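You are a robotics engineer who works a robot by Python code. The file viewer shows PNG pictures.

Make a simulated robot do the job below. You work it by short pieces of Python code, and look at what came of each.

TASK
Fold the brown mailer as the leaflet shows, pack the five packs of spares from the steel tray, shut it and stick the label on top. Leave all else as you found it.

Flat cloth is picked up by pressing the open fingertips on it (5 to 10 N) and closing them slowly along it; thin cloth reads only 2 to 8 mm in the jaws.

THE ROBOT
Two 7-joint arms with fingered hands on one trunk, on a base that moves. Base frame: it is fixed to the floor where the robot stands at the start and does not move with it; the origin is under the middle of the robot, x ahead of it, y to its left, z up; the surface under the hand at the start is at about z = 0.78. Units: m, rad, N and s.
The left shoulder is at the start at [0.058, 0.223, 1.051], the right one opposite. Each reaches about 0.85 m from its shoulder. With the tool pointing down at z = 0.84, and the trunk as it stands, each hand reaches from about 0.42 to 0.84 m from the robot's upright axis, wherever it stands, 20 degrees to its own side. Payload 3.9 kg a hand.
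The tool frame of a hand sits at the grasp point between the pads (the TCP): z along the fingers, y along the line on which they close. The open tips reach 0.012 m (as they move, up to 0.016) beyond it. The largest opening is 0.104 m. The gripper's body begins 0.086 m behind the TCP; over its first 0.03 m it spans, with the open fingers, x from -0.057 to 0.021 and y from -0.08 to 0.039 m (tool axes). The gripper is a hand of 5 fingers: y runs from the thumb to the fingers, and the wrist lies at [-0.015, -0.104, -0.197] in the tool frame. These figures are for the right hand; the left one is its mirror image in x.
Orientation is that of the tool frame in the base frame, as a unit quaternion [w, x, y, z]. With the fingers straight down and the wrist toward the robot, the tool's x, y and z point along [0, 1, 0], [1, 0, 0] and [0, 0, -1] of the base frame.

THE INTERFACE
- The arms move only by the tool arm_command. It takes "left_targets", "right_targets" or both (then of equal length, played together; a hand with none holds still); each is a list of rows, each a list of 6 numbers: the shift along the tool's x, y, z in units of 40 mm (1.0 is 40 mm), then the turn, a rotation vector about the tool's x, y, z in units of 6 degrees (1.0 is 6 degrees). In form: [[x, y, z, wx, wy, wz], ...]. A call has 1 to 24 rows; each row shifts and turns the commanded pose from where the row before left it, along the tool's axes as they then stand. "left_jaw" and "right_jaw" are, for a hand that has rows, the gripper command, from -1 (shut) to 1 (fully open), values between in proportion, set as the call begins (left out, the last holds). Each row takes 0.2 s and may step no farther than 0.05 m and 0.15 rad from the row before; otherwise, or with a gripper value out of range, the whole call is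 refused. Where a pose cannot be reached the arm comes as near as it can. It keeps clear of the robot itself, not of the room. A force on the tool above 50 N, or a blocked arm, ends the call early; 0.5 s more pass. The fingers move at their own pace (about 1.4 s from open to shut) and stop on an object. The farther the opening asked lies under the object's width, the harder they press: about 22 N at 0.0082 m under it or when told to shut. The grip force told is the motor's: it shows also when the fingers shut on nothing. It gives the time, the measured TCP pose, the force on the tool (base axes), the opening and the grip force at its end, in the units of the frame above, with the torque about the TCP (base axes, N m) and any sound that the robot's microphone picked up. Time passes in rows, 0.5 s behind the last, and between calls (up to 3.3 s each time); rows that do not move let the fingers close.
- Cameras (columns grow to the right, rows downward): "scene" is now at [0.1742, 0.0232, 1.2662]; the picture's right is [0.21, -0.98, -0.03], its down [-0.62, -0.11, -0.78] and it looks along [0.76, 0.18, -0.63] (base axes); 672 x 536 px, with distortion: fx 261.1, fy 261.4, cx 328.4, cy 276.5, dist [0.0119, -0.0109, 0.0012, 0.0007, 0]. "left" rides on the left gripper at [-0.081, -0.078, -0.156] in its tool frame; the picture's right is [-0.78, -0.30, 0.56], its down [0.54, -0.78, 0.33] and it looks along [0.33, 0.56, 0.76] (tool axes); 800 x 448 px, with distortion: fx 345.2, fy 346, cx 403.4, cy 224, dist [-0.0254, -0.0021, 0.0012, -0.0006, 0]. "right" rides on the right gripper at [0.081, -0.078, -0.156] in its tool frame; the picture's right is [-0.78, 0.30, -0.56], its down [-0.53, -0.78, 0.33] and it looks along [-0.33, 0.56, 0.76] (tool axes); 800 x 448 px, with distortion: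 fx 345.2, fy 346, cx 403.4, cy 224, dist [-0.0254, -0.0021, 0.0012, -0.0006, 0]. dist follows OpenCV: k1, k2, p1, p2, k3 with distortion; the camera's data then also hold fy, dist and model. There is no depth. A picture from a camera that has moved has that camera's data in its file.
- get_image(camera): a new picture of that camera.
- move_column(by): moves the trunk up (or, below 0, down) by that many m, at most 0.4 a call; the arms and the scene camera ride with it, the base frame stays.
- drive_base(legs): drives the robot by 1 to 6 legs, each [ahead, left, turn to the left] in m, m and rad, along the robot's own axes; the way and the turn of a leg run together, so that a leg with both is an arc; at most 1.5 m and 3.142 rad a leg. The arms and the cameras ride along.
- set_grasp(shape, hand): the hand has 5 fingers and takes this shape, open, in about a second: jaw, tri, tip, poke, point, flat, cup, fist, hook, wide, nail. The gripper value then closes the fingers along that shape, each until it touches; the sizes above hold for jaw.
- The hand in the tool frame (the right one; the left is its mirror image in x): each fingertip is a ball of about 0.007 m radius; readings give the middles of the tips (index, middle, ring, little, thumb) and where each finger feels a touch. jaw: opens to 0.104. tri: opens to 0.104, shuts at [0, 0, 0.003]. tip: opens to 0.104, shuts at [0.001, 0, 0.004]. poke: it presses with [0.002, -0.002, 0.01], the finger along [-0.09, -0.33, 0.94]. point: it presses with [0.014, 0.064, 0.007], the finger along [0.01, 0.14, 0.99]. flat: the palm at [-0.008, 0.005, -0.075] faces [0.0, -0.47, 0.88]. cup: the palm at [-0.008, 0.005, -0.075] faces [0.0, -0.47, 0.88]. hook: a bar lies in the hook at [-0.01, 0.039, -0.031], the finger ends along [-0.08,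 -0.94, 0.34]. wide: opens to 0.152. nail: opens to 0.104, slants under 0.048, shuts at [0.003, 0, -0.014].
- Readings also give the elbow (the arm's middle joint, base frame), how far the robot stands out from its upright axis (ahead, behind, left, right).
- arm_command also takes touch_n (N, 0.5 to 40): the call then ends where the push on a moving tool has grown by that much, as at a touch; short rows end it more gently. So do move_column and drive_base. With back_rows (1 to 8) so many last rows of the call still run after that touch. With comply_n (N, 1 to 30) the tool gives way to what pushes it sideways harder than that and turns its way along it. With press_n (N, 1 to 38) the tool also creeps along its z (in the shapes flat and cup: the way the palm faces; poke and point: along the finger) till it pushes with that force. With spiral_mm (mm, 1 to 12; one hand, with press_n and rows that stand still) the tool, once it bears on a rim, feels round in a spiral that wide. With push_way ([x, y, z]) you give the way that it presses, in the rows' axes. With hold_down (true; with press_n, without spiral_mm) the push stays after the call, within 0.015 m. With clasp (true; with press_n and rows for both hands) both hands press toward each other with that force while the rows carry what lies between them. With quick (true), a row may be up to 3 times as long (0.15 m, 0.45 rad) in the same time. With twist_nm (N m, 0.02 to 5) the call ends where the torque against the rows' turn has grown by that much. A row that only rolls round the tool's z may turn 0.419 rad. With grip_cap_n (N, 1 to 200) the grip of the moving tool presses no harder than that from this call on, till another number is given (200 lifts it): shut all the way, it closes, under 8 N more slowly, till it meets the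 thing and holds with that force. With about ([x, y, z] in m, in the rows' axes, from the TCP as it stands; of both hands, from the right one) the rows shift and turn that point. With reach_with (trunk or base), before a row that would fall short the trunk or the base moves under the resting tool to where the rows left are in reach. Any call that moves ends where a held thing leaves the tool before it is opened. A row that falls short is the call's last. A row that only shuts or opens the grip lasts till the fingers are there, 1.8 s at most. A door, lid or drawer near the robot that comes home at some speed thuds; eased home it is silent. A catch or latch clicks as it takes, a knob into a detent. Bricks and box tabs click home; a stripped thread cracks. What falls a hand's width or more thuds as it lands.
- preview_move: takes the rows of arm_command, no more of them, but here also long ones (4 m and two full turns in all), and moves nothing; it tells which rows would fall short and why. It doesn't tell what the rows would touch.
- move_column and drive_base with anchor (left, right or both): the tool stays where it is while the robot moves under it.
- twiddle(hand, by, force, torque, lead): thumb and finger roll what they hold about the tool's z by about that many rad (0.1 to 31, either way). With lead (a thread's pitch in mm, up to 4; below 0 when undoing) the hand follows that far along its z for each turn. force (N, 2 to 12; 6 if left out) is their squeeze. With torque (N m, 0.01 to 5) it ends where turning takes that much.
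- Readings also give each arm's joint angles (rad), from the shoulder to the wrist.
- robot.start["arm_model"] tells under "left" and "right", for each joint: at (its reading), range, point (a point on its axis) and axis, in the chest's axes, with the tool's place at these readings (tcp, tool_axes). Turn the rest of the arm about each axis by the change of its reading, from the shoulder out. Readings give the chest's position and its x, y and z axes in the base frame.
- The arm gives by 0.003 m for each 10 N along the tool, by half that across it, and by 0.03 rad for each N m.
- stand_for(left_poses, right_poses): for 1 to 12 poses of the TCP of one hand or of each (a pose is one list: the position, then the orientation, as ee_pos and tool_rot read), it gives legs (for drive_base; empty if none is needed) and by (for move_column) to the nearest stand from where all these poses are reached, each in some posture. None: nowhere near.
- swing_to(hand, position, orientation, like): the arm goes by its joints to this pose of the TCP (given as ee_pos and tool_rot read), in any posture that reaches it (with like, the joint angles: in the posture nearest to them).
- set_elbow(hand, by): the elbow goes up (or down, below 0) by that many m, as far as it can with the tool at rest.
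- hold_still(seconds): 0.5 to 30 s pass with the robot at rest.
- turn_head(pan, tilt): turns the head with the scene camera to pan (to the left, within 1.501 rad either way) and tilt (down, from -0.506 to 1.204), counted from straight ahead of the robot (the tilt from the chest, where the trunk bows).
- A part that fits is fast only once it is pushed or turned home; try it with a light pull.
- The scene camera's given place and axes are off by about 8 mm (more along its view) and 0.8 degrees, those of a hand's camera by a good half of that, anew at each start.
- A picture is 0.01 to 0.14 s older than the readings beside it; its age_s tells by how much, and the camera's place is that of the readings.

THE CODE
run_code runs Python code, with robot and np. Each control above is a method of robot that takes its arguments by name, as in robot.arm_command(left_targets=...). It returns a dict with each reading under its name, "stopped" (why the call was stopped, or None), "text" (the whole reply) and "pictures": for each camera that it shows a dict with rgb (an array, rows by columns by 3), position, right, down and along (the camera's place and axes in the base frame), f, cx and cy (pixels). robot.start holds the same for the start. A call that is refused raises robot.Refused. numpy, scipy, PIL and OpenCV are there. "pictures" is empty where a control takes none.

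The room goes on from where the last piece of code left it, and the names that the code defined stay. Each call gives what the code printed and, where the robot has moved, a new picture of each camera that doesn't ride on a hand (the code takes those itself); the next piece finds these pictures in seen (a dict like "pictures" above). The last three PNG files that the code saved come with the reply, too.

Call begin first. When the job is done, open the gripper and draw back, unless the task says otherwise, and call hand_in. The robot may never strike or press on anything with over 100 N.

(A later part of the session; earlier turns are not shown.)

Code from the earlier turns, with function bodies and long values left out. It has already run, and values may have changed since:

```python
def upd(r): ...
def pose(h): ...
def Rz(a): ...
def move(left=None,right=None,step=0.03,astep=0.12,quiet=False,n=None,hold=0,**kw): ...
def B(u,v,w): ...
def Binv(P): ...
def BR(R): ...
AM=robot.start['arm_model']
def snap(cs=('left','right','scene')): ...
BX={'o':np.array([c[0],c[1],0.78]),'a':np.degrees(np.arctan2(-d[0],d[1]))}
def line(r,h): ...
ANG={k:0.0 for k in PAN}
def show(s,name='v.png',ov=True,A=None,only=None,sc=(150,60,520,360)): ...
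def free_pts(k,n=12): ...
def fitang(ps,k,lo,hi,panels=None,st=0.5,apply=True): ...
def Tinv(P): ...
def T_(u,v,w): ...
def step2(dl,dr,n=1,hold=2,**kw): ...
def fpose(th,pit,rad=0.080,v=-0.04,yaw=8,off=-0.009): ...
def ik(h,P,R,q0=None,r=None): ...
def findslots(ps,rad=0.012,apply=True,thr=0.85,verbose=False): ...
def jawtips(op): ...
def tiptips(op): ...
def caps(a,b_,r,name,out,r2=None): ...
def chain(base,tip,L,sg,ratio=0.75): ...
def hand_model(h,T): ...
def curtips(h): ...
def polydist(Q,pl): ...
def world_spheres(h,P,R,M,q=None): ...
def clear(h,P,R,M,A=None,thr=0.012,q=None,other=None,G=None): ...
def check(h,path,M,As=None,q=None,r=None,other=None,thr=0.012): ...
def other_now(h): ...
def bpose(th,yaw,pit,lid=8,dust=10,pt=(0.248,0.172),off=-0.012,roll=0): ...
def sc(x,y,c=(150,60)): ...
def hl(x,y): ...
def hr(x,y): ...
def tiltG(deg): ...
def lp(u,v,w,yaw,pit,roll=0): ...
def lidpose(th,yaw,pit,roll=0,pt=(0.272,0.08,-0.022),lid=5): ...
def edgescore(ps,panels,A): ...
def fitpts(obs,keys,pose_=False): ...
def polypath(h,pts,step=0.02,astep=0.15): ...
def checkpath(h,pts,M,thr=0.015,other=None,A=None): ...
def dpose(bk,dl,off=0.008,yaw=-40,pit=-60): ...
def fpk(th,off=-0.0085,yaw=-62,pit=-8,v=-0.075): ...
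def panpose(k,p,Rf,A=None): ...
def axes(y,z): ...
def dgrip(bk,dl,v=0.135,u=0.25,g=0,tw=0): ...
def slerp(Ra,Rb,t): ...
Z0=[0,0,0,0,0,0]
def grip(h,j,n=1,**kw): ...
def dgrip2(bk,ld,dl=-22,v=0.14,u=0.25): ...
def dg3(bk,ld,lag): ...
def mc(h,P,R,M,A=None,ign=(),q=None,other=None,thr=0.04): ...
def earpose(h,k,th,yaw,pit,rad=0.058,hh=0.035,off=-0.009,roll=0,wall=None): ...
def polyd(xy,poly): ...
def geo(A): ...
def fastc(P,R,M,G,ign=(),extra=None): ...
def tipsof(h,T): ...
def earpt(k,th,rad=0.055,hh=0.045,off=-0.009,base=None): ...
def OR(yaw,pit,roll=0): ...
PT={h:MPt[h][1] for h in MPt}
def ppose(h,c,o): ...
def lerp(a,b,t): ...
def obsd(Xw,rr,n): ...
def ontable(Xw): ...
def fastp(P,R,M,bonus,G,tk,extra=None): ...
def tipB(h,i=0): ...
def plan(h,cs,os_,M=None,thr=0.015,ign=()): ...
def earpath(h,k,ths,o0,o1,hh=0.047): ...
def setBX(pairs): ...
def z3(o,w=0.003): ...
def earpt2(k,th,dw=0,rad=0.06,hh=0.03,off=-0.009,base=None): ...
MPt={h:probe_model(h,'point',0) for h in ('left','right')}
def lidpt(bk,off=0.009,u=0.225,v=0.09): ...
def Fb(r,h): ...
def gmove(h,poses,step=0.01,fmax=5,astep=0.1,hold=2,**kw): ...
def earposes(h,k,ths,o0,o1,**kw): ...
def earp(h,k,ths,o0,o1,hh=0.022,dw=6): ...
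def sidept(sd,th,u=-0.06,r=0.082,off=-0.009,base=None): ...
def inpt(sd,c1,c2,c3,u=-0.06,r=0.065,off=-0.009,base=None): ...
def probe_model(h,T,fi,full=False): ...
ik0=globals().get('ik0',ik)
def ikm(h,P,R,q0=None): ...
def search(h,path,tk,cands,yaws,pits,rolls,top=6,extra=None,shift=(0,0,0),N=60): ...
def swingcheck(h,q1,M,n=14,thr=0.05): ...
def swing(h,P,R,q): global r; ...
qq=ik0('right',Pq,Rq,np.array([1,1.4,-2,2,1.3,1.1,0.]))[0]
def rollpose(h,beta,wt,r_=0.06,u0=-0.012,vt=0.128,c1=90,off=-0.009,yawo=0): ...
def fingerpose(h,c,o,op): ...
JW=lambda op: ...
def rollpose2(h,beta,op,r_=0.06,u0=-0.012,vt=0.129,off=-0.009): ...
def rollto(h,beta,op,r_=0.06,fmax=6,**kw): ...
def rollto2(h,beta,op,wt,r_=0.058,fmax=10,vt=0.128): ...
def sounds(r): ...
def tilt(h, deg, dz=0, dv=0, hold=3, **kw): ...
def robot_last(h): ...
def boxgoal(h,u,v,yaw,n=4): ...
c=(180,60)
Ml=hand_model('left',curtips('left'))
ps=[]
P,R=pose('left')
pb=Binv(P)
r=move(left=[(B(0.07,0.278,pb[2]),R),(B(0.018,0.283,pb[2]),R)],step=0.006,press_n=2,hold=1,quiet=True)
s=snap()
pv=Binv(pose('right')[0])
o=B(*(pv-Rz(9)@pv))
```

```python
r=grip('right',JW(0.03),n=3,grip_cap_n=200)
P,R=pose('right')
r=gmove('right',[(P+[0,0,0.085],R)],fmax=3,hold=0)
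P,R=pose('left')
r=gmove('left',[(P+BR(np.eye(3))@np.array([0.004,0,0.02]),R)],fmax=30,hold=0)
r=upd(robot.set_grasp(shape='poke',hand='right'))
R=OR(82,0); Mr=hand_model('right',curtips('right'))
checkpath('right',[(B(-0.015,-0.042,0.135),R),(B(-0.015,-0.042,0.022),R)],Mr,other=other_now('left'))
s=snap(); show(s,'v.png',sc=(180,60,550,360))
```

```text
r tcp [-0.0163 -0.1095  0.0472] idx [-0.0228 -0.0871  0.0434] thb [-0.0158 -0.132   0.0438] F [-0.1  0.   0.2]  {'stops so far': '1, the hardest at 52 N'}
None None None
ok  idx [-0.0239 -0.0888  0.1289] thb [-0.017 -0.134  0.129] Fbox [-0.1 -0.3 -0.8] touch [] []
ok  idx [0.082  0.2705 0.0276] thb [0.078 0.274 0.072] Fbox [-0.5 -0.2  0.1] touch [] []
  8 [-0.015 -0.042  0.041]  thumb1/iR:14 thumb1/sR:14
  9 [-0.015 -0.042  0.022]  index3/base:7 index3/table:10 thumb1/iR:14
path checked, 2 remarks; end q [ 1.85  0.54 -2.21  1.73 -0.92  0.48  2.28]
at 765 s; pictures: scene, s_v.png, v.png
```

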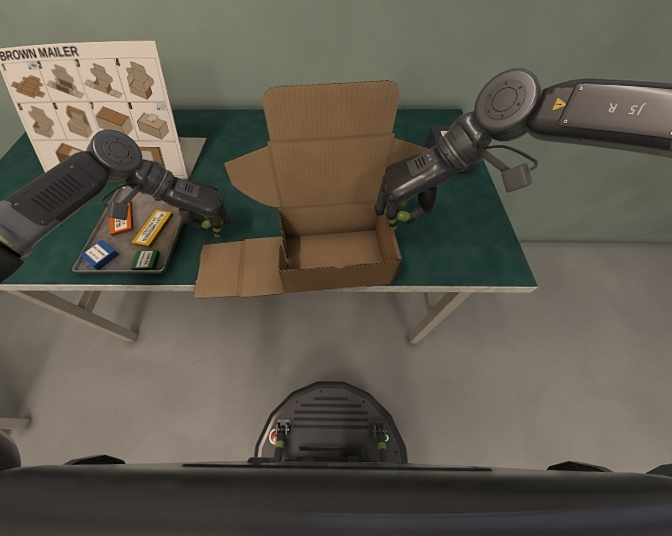

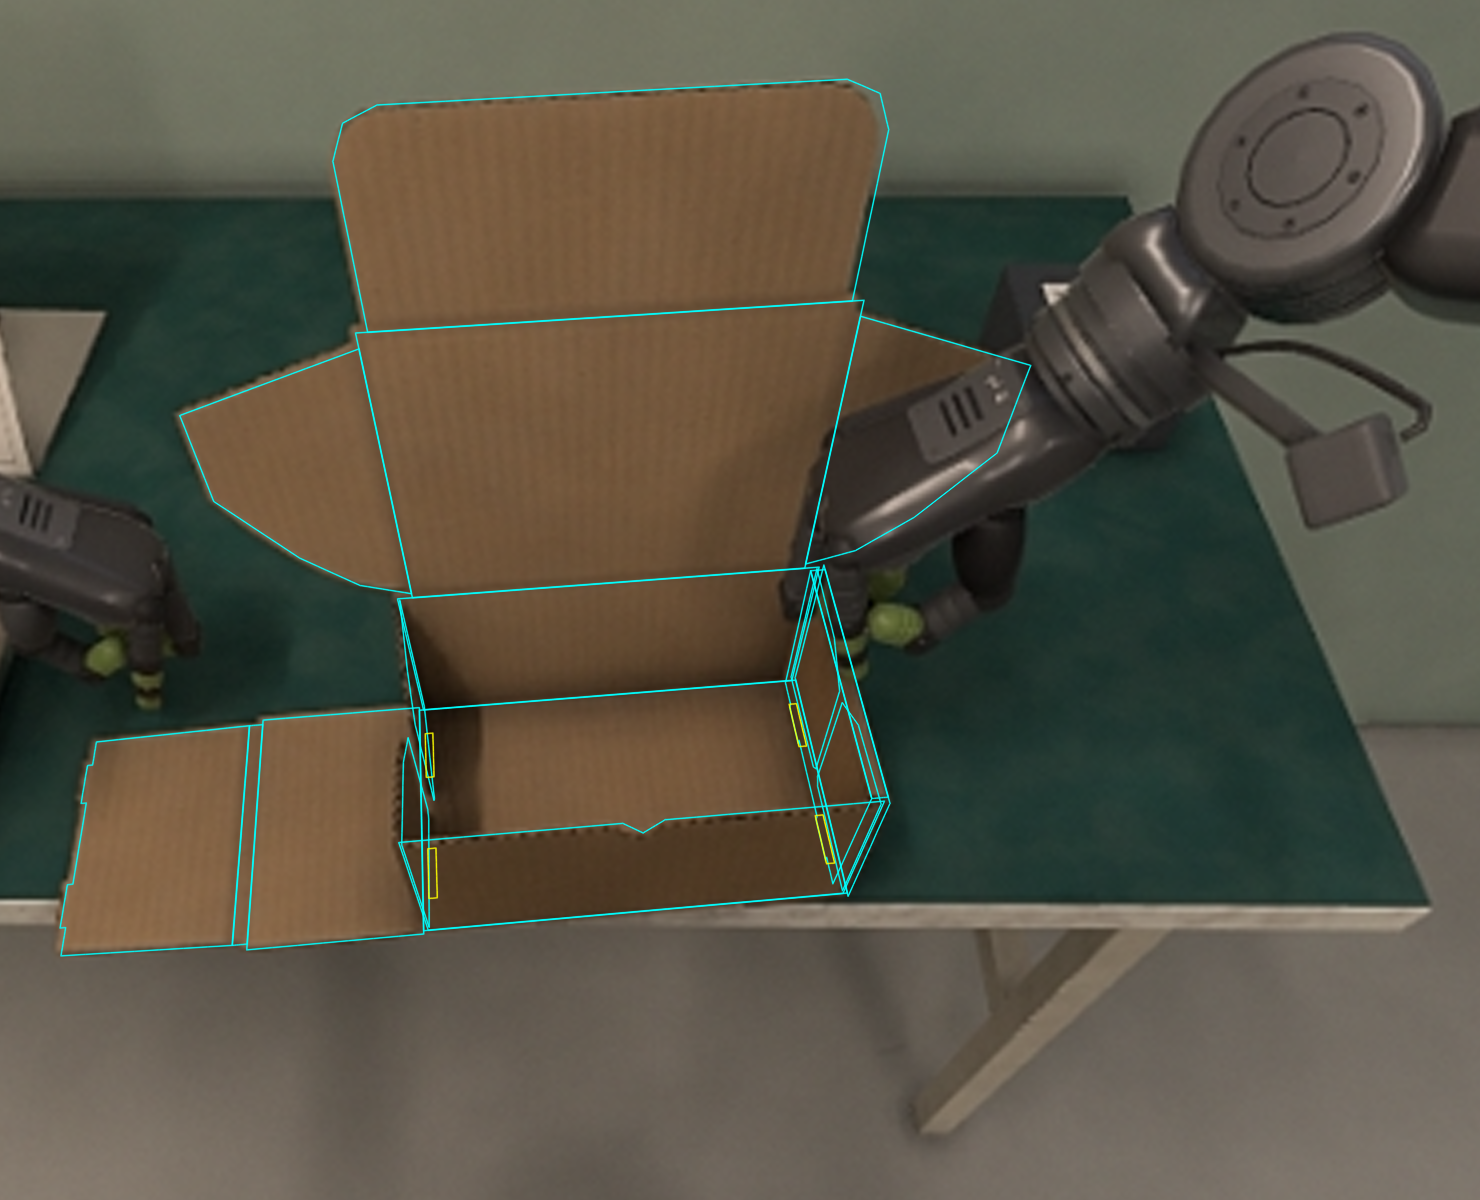

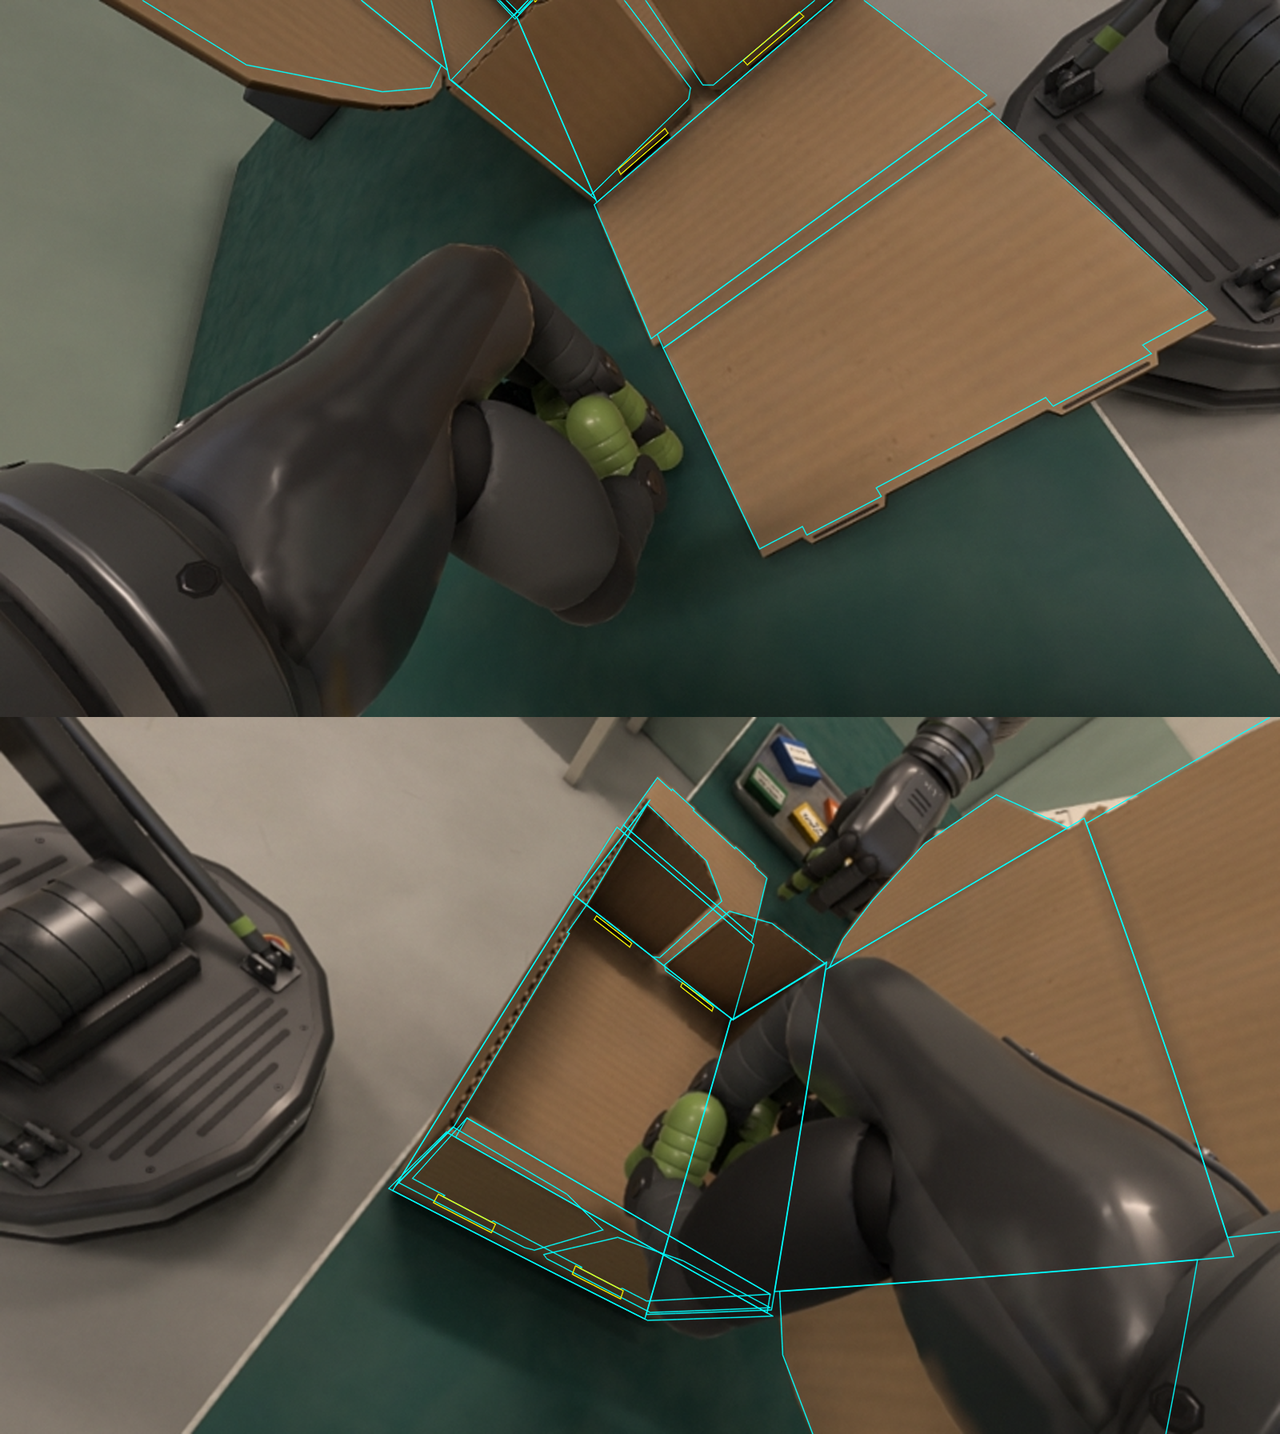

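```python
setBX([((0.071,0.3125),z3(hl(763,556))),((-0.071,0.3125),z3(hl(1215,319))),((-0.0775,0.213),z3(hl(996,103))),((0.0775,0.213),z3(hl(655,345))),((0.0775,0.1175),z3(hl(596,207))),((-0.0775,-0.1175),z3(hr(390,1188),0.001))])
R=OR(82,0)
r=move(right=[(B(-0.014,-0.043,0.135),R)],step=0.03,quiet=True)
r=gmove('right',[(B(-0.014,-0.043,0.03),R)],fmax=4,step=0.015,hold=0)
r=gmove('right',[(B(-0.014,-0.043,0.011),R)],fmax=3,step=0.004,hold=0)
r=upd(robot.arm_command(right_targets=[Z0]*8,press_n=18,hold_down=True)); line(r,'right')
s=snap(); show(s,'v.png',sc=(180,60,550,360))
```

```text
res [0.0009 0.0013 0.0026 0.0016 0.0011 0.003 ] table [ 0.069 -0.01   0.   ] yaw 6.2
ok  idx [-0.0171 -0.0419  0.0279] thb [-0.02  -0.046  0.072] Fbox [-0.5  0.3  0.8] touch [] []
stop stopped in row 6 (right hand): the force on the tool changed by as much as was asked; the commanded pose now lies on the row's line, as far along as the tool got idx [-0.0165 -0.0434  0.0112] thb [-0.02  -0.047  0.055] Fbox [-0.4 -0.2  0.8] touch [] []
r tcp [-0.014  -0.0426  0.0129] idx [-0.0163 -0.0431  0.0098] thb [-0.0206 -0.0466  0.0536] F [-3.3  3.6 15.6]  {'right_still pressing with': 18, 'right_touch': [[0.005, 0.0024, 0.0099], None, None, None, None], 'stops so far': '1, the hardest at 52 N'}
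at 775 s; pictures: scene, s_v.png, v.png
```

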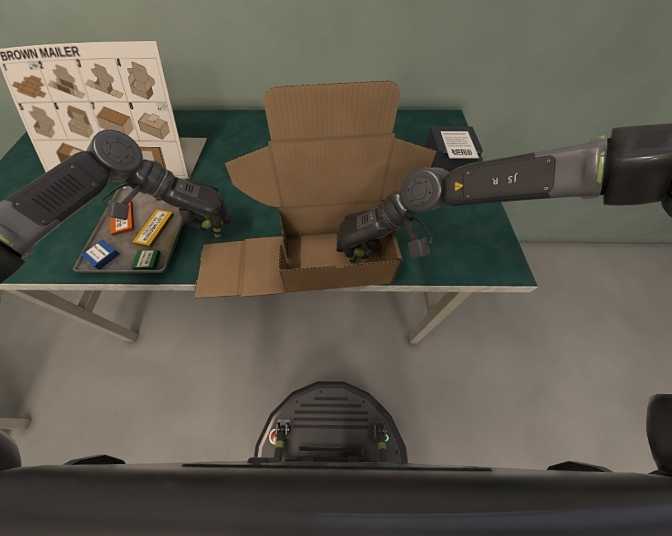

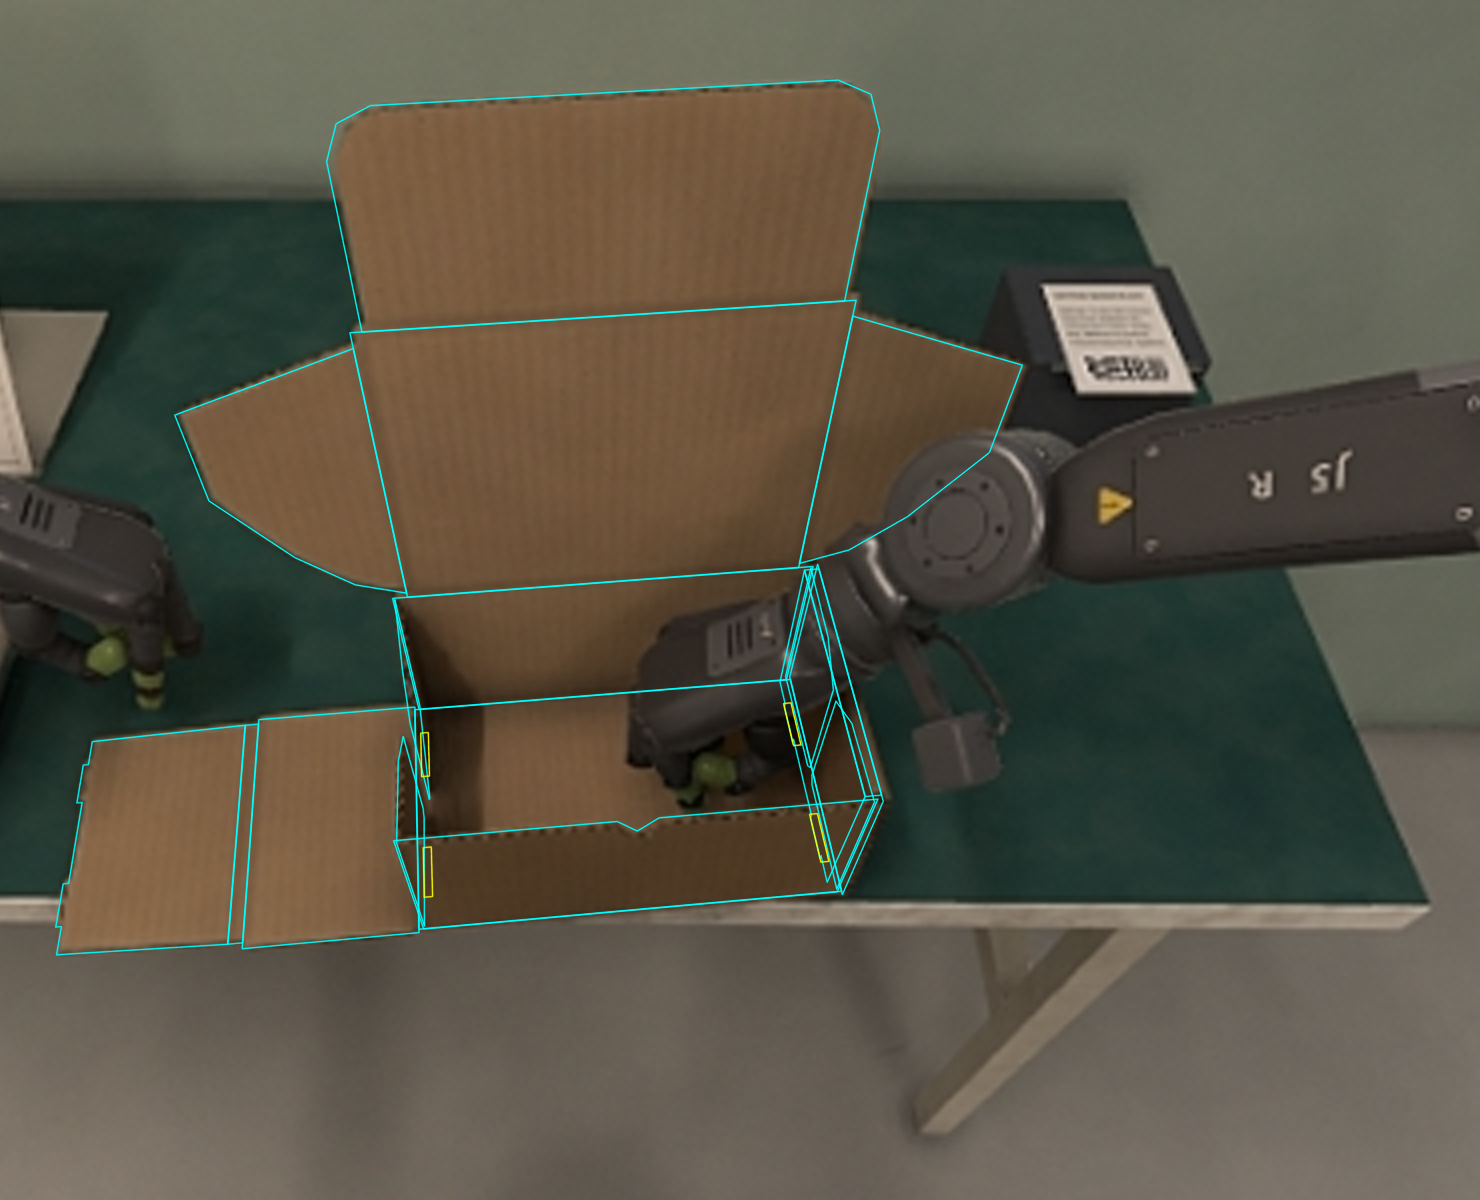

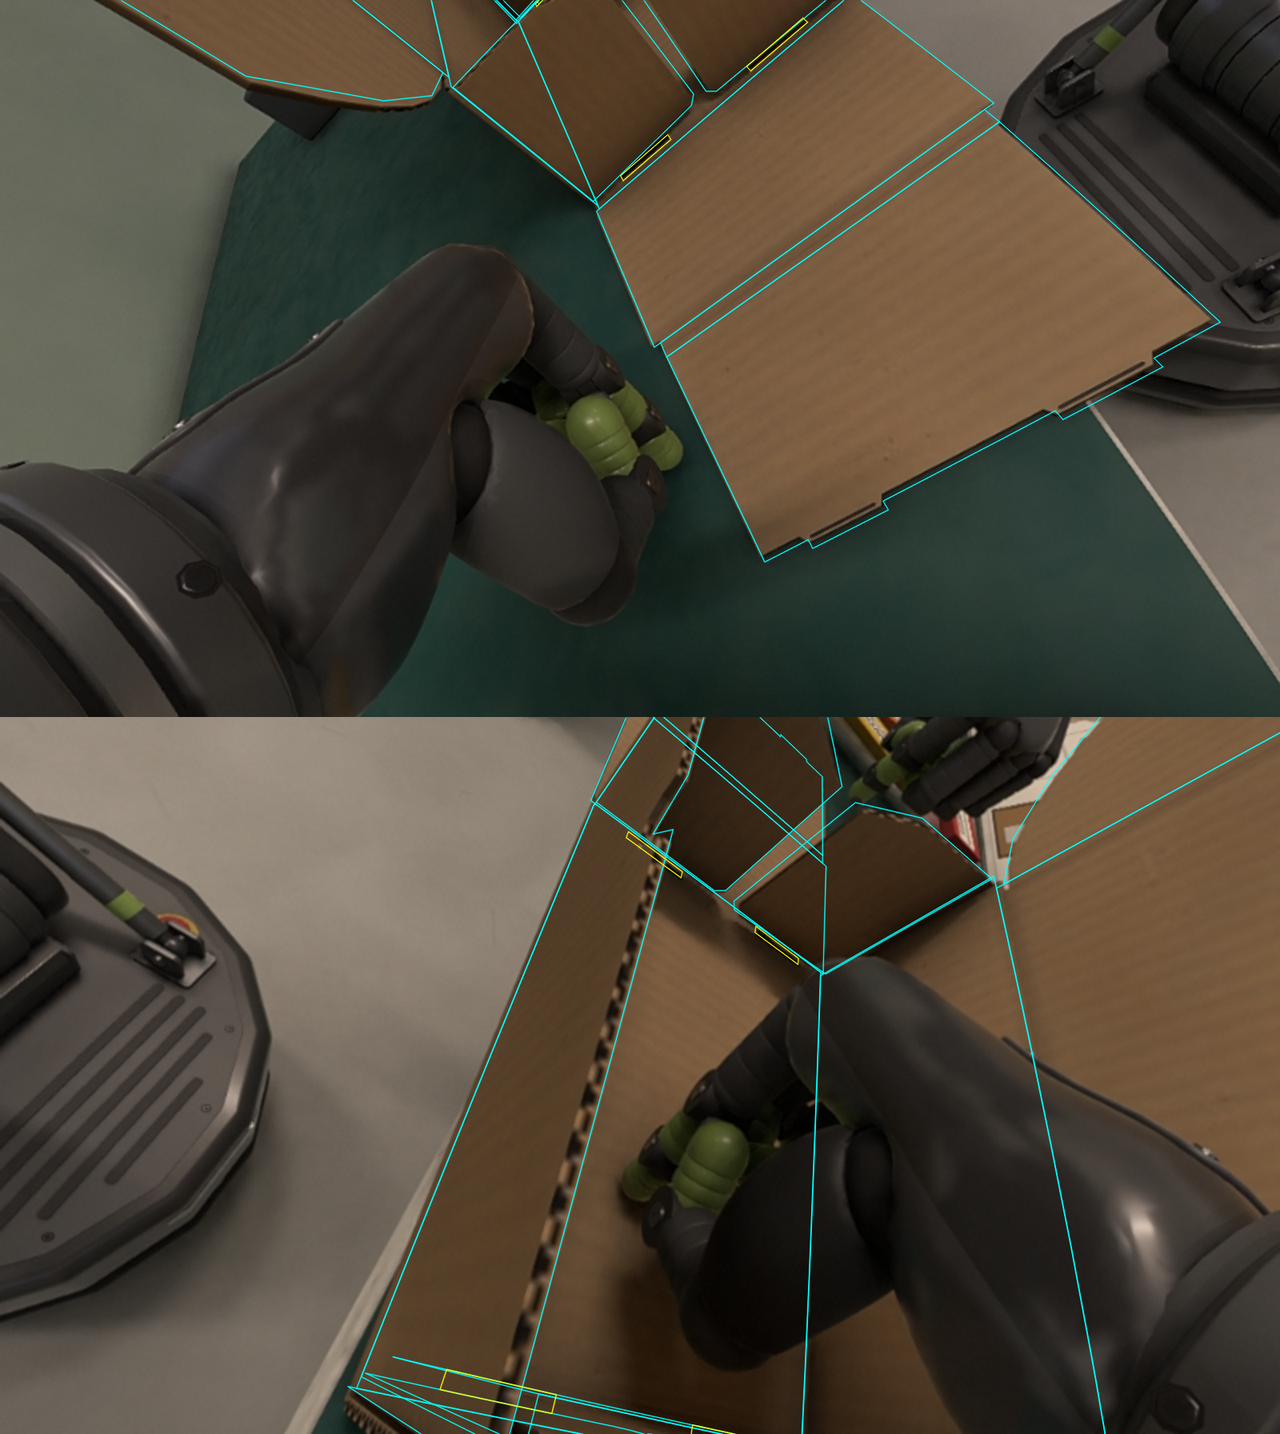

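```python
BX['o']=B(0,-0.0015,0)
P,R=pose('left')
r=move(left=[(B(0.06,0.29,0.10),R),(B(-0.1,0.33,0.17),R)],step=0.04,quiet=True)
r=upd(robot.set_grasp(shape='point',hand='left')); print(np.round(r['left_fingertips'],4), PT['left'])
o=(-45,-68,-12)
c0,_=inpt('L',0,0,0,u=-0.06,off=-0.014)
print(Tinv(c0))
pre=ppose('left',c0+BR(np.eye(3))@np.array([-0.07,0.03,0.06]),o)
q,e1,e2=ik0('left',*pre,np.array([0.8,1.8,-2.1,2,0.9,1.55,0.1])); print(q.round(2),e1,e2, np.round(r['left_joint angles'],2))
swingcheck('left',q,MPt['left'])
qq=q
for c1 in (0,15,30,45,60,75,92):
    c,A=inpt('L',c1,8*min(1,c1/20),8*min(1,c1/20),u=-0.06+0.04*min(1,c1/45),r=0.06,off=-0.014 if c1==0 else -0.009)
    P,R=ppose('left',c,o); qq,e1,e2=ik0('left',P,R,qq)
    print(c1,qq.round(2),round(e1,4),round(e2,3),clear('left',P,R,MPt['left'],A,q=qq,other=other_now('right')))
```

```text
[[-0.0139  0.0651 -0.0007]
 [ 0.0097 -0.0073 -0.0548]
 [ 0.025  -0.0092 -0.0583]
 [ 0.038  -0.0102 -0.0602]
 [-0.0176  0.0345 -0.0273]] [-0.0142  0.0671 -0.0019]
[-0.02115715  0.265971   -0.012     ]
[ 0.67  1.32 -2.08  1.73  1.12  1.58 -0.1 ] 2.9755034053500826e-06 1.797552392805252e-05 [ 1.23  1.57 -1.02  2.1   2.16 -1.31 -0.99]
Traceback (most recent call last):
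  File "code171", line 11, in <module>
    swingcheck('left',q,MPt['left'])
    ~~~~~~~~~~^^^^^^^^^^^^^^^^^^^^^^
  File "code139", line 7, in swingcheck
    c=clear(h,P,R,M,q=q,thr=thr,other=other_now('left' if h=='right' else 'right'))
  File "code48", line 58, in clear
    N,W,Rr=world_spheres(h,P,R,M,q); out=[]
           ~~~~~~~~~~~~~^^^^^^^^^^^
  File "code48", line 55, in world_spheres
    N=np.r_[N,[x[0] for x in o]]; W=np.vstack([W,[x[1] for x in o]]); Rr=np.r_[Rr,[x[2] for x in o]]
      ~~~~~^^^^^^^^^^^^^^^^^^^^^
ValueError: setting an array element with a sequence. The requested array has an inhomogeneous shape after 2 dimensions. The detected shape was (3, 136) + inhomogeneous part.
at 780 s; pictures: scene
```

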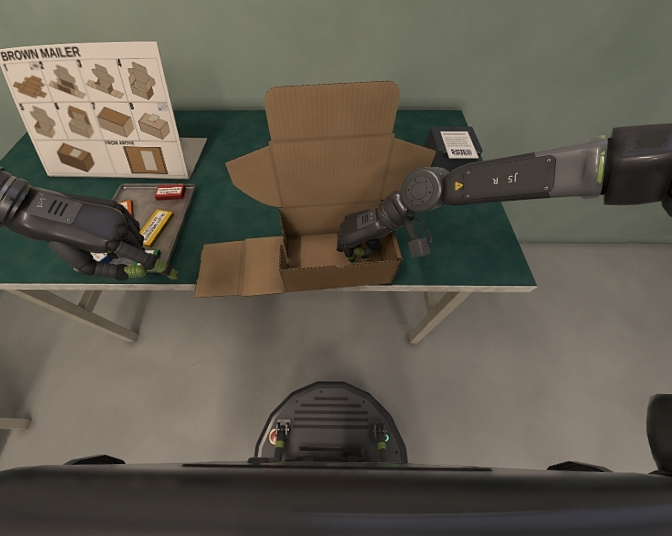

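```python
MPL=hand_model('left',curtips('left')); PT['left']=np.array([-0.0139,0.0645,-0.0007])
swingcheck('left',q,MPL)
qq=q
for c1 in (0,15,30,45,60,75,92):
    c,A=inpt('L',c1,8*min(1,c1/20),8*min(1,c1/20),u=-0.06+0.04*min(1,c1/45),r=0.06,off=-0.014 if c1==0 else -0.009)
    P,R=ppose('left',c,o); qq,e1,e2=ik0('left',P,R,qq)
    print(c1,qq.round(2),round(e1,4),round(e2,3),clear('left',P,R,MPL,A,q=qq,other=other_now('right')))
print(AM['left']['range'])
```

```text
0.0 [-0.07  0.3   0.17] 
0.08 [-0.03  0.3   0.14] 
0.15 [0.   0.3  0.11] 
0.23 [0.03 0.3  0.08] ring2/tray:96
0.31 [0.05 0.31 0.05] ring2/tray:65
0.38 [0.06 0.31 0.02] index3/iL:29 index3/table:32 thumb2/iL:34 thumb3/iL:35 ring2/tray:38 index2/iL:43 middle1/iL:46
0.46 [ 0.06  0.32 -0.  ] thumb2/iL:11 index3/iL:11 thumb3/iL:12 thumb2/table:13 little2/tray:16 index2/iL:24 middle1/iL:25
0.54 [ 0.06  0.32 -0.02] thumb2/table:-6 thumb3/iL:-2 index3/iL:-2 thumb2/iL:-2 little3/tray:-2 index2/iL:10 middle1/iL:14
0.62 [ 0.05  0.32 -0.03] thumb1/table:-14 thumb3/iL:-8 index3/iL:-7 little3/tray:-6 index2/iL:1 thumb2/iL:5 middle1/iL:15
0.69 [ 0.03  0.32 -0.04] thumb2/table:-10 index3/iL:-8 little1/tray:-7 thumb3/iL:-6 index2/iL:-2 index1/iL:10 thumb2/iL:12
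0.77 [ 0.01  0.32 -0.04] middle1/table:-9 index3/iL:-8 thumb3/iL:-6 index2/iL:0 little1/tray:9 index1/iL:10 thumb2/iL:14
0.85 [-0.03  0.31 -0.04] thumb3/iL:-3 index3/iL:1 index3/table:4 index2/iL:8 thumb2/iL:16 index1/iL:17 middle1/iL:24
0.92 [-0.07  0.31 -0.03] index3/iL:18 index2/iL:28 thumb3/iL:38 middle1/iL:42 middle2/iL:43 index3/table:44 thumb2/iL:46
1.0 [-0.11  0.3  -0.02] 
0 [ 0.7   1.08 -2.01  1.49  1.24  1.52 -0.03] 0.0 0.0 index2/iL:1 index3/iL:2
15 [ 0.8   1.24 -1.99  1.72  1.22  1.38 -0.07] 0.0 0.0 index3/iL:0 index2/iL:2 index1/iL:10
30 [ 0.88  1.31 -1.95  1.88  1.25  1.25 -0.11] 0.0 0.0 index3/iL:0 index2/iL:6
45 [ 0.93  1.33 -1.91  2.    1.32  1.14 -0.19] 0.0 0.0 index3/iL:0 index2/iL:8
60 [ 0.96  1.3  -1.89  2.11  1.42  1.07 -0.33] 0.0 0.0 index3/iL:0 index2/iL:10
75 [ 0.97  1.22 -1.86  2.19  1.54  1.05 -0.49] 0.0 0.0 index3/iL:1 index2/iL:11
92 [ 0.96  1.08 -1.83  2.21  1.67  1.06 -0.67] 0.0 0.0 index3/iL:1 thumb2/iL:7 thumb3/iL:8 index2/iL:12
[[-1.15192, 2.96706], [-0.40143, 2.56563], [-2.56563, 2.56563], [0.03491, 2.51327], [-2.86234, 2.86234], [-2.00713, 2.00713], [-3.00197, 3.00197]]
at 780 s; pictures: none, as the robot has not moved
```

```python
pre=ppose('left',B(-0.12,0.33,0.22),o)
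q,e1,e2=ik0('left',*pre,np.array([0.8,1.8,-2.1,2,0.9,1.55,0.1])); print(q.round(2),e1,e2)
swingcheck('left',q,MPL)
```

```text
[ 0.85  1.9  -1.9   2.22  1.    1.24  0.15] 2.3152076862586047e-06 1.741776004990514e-05
0.0 [-0.07  0.3   0.17] 
0.08 [-0.04  0.31  0.15] 
0.15 [-0.02  0.31  0.13] 
0.23 [-0.    0.32  0.11] 
0.31 [0.01 0.33 0.1 ] middle2/tray:100
0.38 [0.02 0.34 0.09] middle2/tray:86
0.46 [0.02 0.34 0.08] middle2/tray:78
0.54 [0.02 0.35 0.08] middle2/tray:74
0.62 [0.01 0.35 0.08] middle2/tray:76
0.69 [0.   0.35 0.09] middle2/tray:85
0.77 [-0.02  0.34  0.1 ] 
0.85 [-0.04  0.33  0.12] 
0.92 [-0.07  0.33  0.14] 
1.0 [-0.1   0.32  0.16]
at 780 s; pictures: none, as the robot has not moved
```

```python
r=swing('left',*pre,q)
D=lambda *d: BR(np.eye(3))@np.array(d,float)
path=[ppose('left',c0+D(-0.07,0.03,0.05),o),ppose('left',c0+D(-0.05,0.02,-0.008),o),ppose('left',c0+D(0,0,-0.004),o)]
checkpath('left',path,MPL,other=other_now('right'))
r=move(left=path[:1],step=0.03,quiet=True)
r=gmove('left',path[1:],fmax=3,step=0.012)
s=snap(); show(s,'v.png',sc=(140,60,510,360))
```

```text
None [ 0.79  1.91 -1.85  2.24  1.02  1.25  0.13]
  15 [-0.094  0.31  -0.079]  index3/iL:11 index2/iL:14
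  16 [-0.077  0.303 -0.077]  index2/iL:5 index3/iL:6 index3/table:14 index1/iL:15
path checked, 2 remarks; end q [ 0.67  1.09 -1.97  1.47  1.22  1.51 -0.01]
ok  idx [-0.062   0.2838 -0.018 ] thb [-0.094  0.302 -0.036] Fbox [-0.   0.4  0.2] touch [] []
at 792 s; pictures: scene, s_v.png, v.png
```

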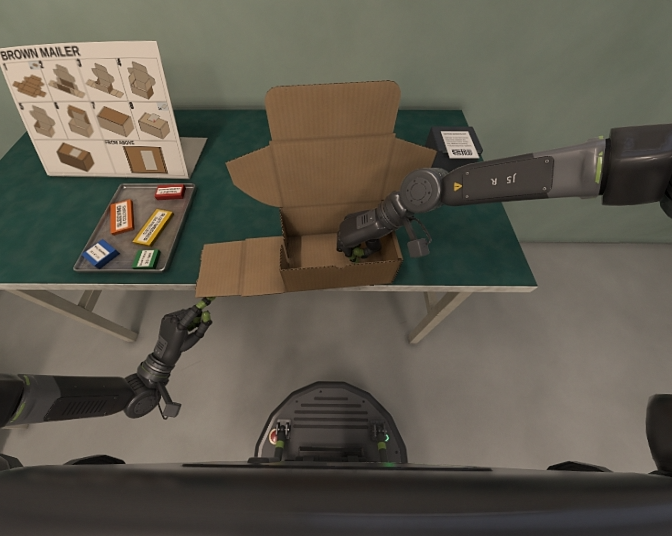

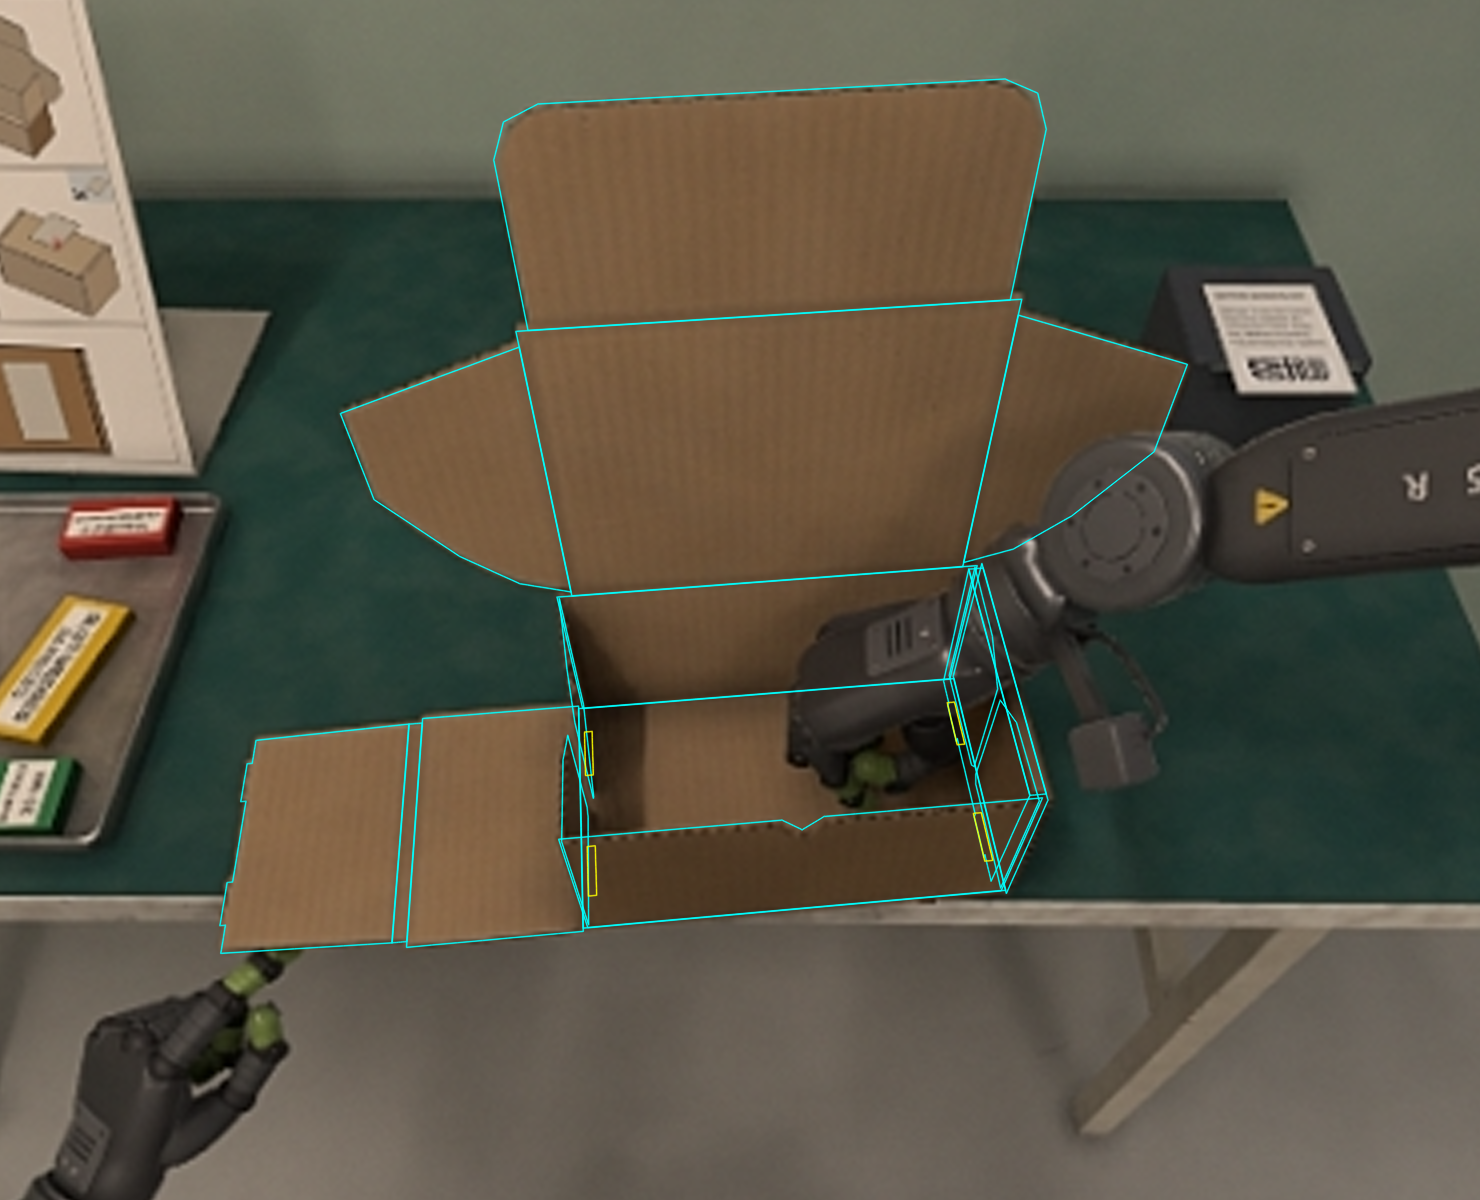

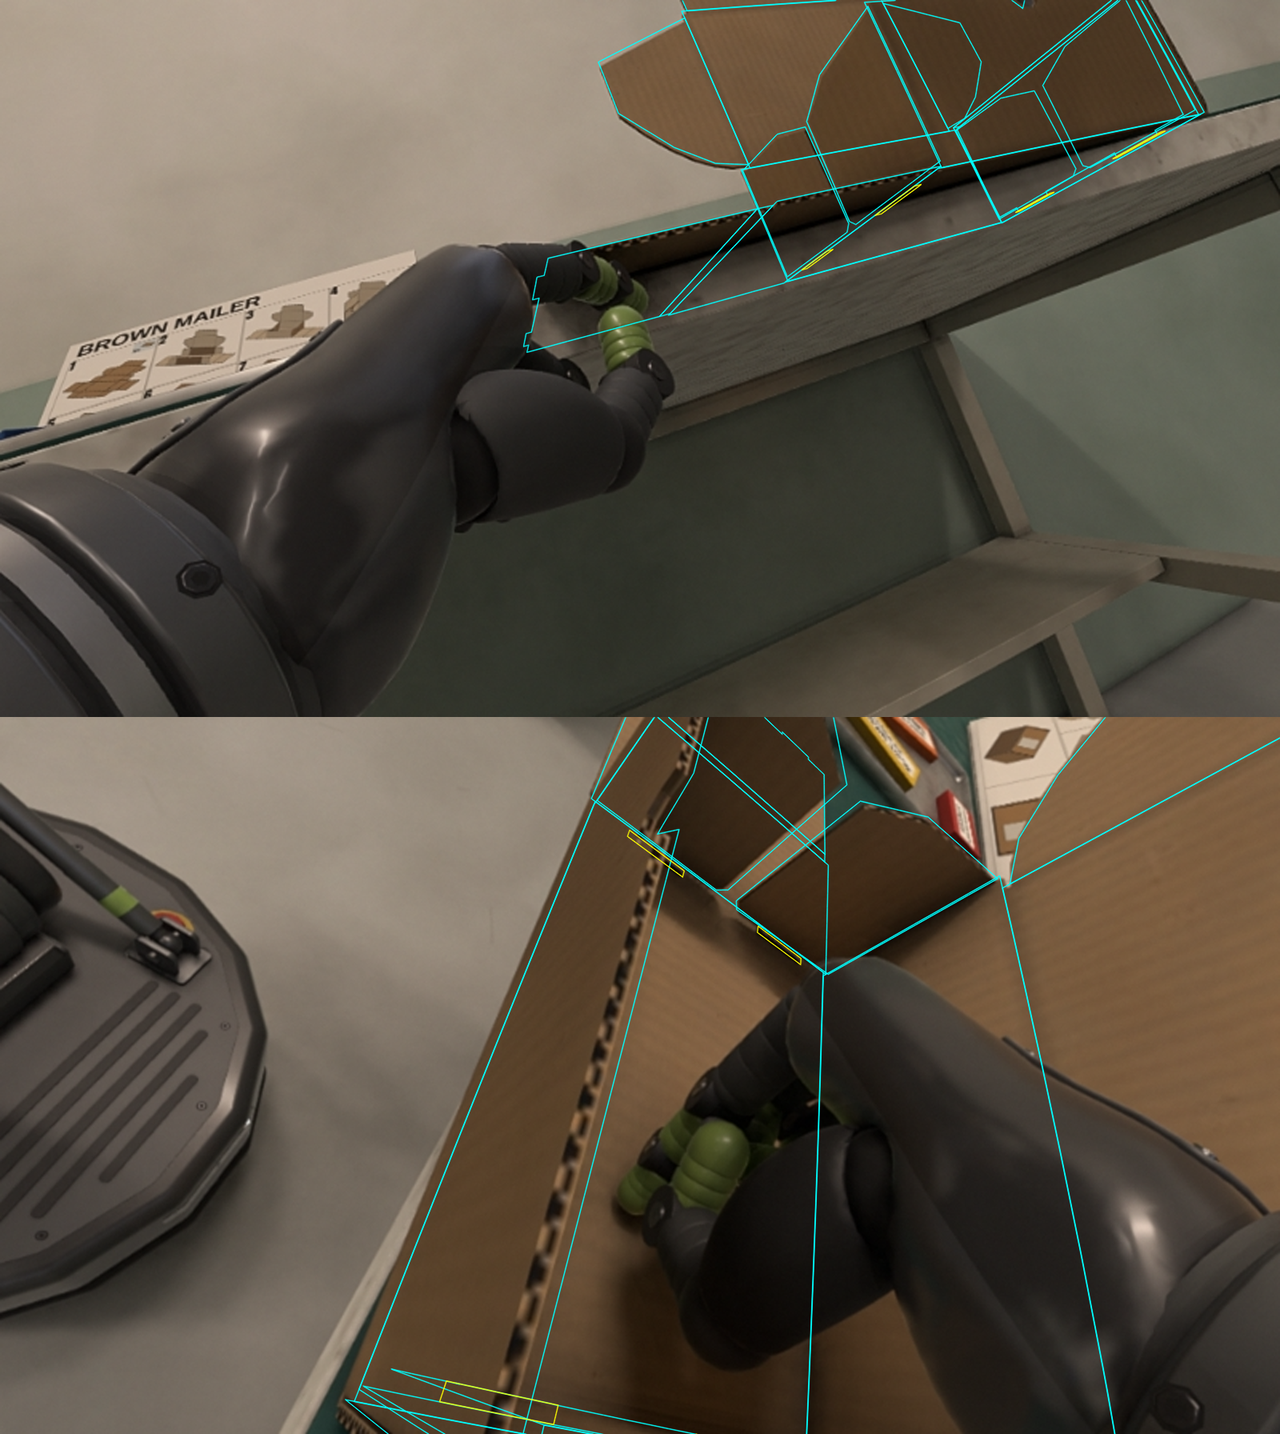

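```python
def liftp(c1):
    c,A=inpt('L',c1,8*min(1,c1/25),8*min(1,c1/25),u=-0.06+0.04*min(1,max(0,c1-8)/37),r=0.06,off=-0.009)
    return ppose('left',c,o)
r=gmove('left',[liftp(x) for x in (0,5,10,17,25,33,41,50,60)],fmax=6,step=0.015)
line(r,'right')
ANG.update(oL=60,sL=8,iL=8)
s=snap(); show(s,'v.png',sc=(140,60,510,360))
```

```text
ok  idx [-0.0216  0.1916  0.1437] thb [-0.054  0.21   0.125] Fbox [-0.8 -0.  -0.8] touch [0] []
r tcp [-0.0119 -0.0434  0.0108] idx [-0.0174 -0.0524  0.0114] thb [-0.018  -0.0461  0.0515] F [-0.6  3.8 17.8]  {'right_still pressing with': 18, 'right_touch': [[0.007, -0.0087, 0.0072], None, None, None, None], 'stops so far': '1, the hardest at 52 N'}
at 801 s; pictures: scene, s_v.png, v.png
```

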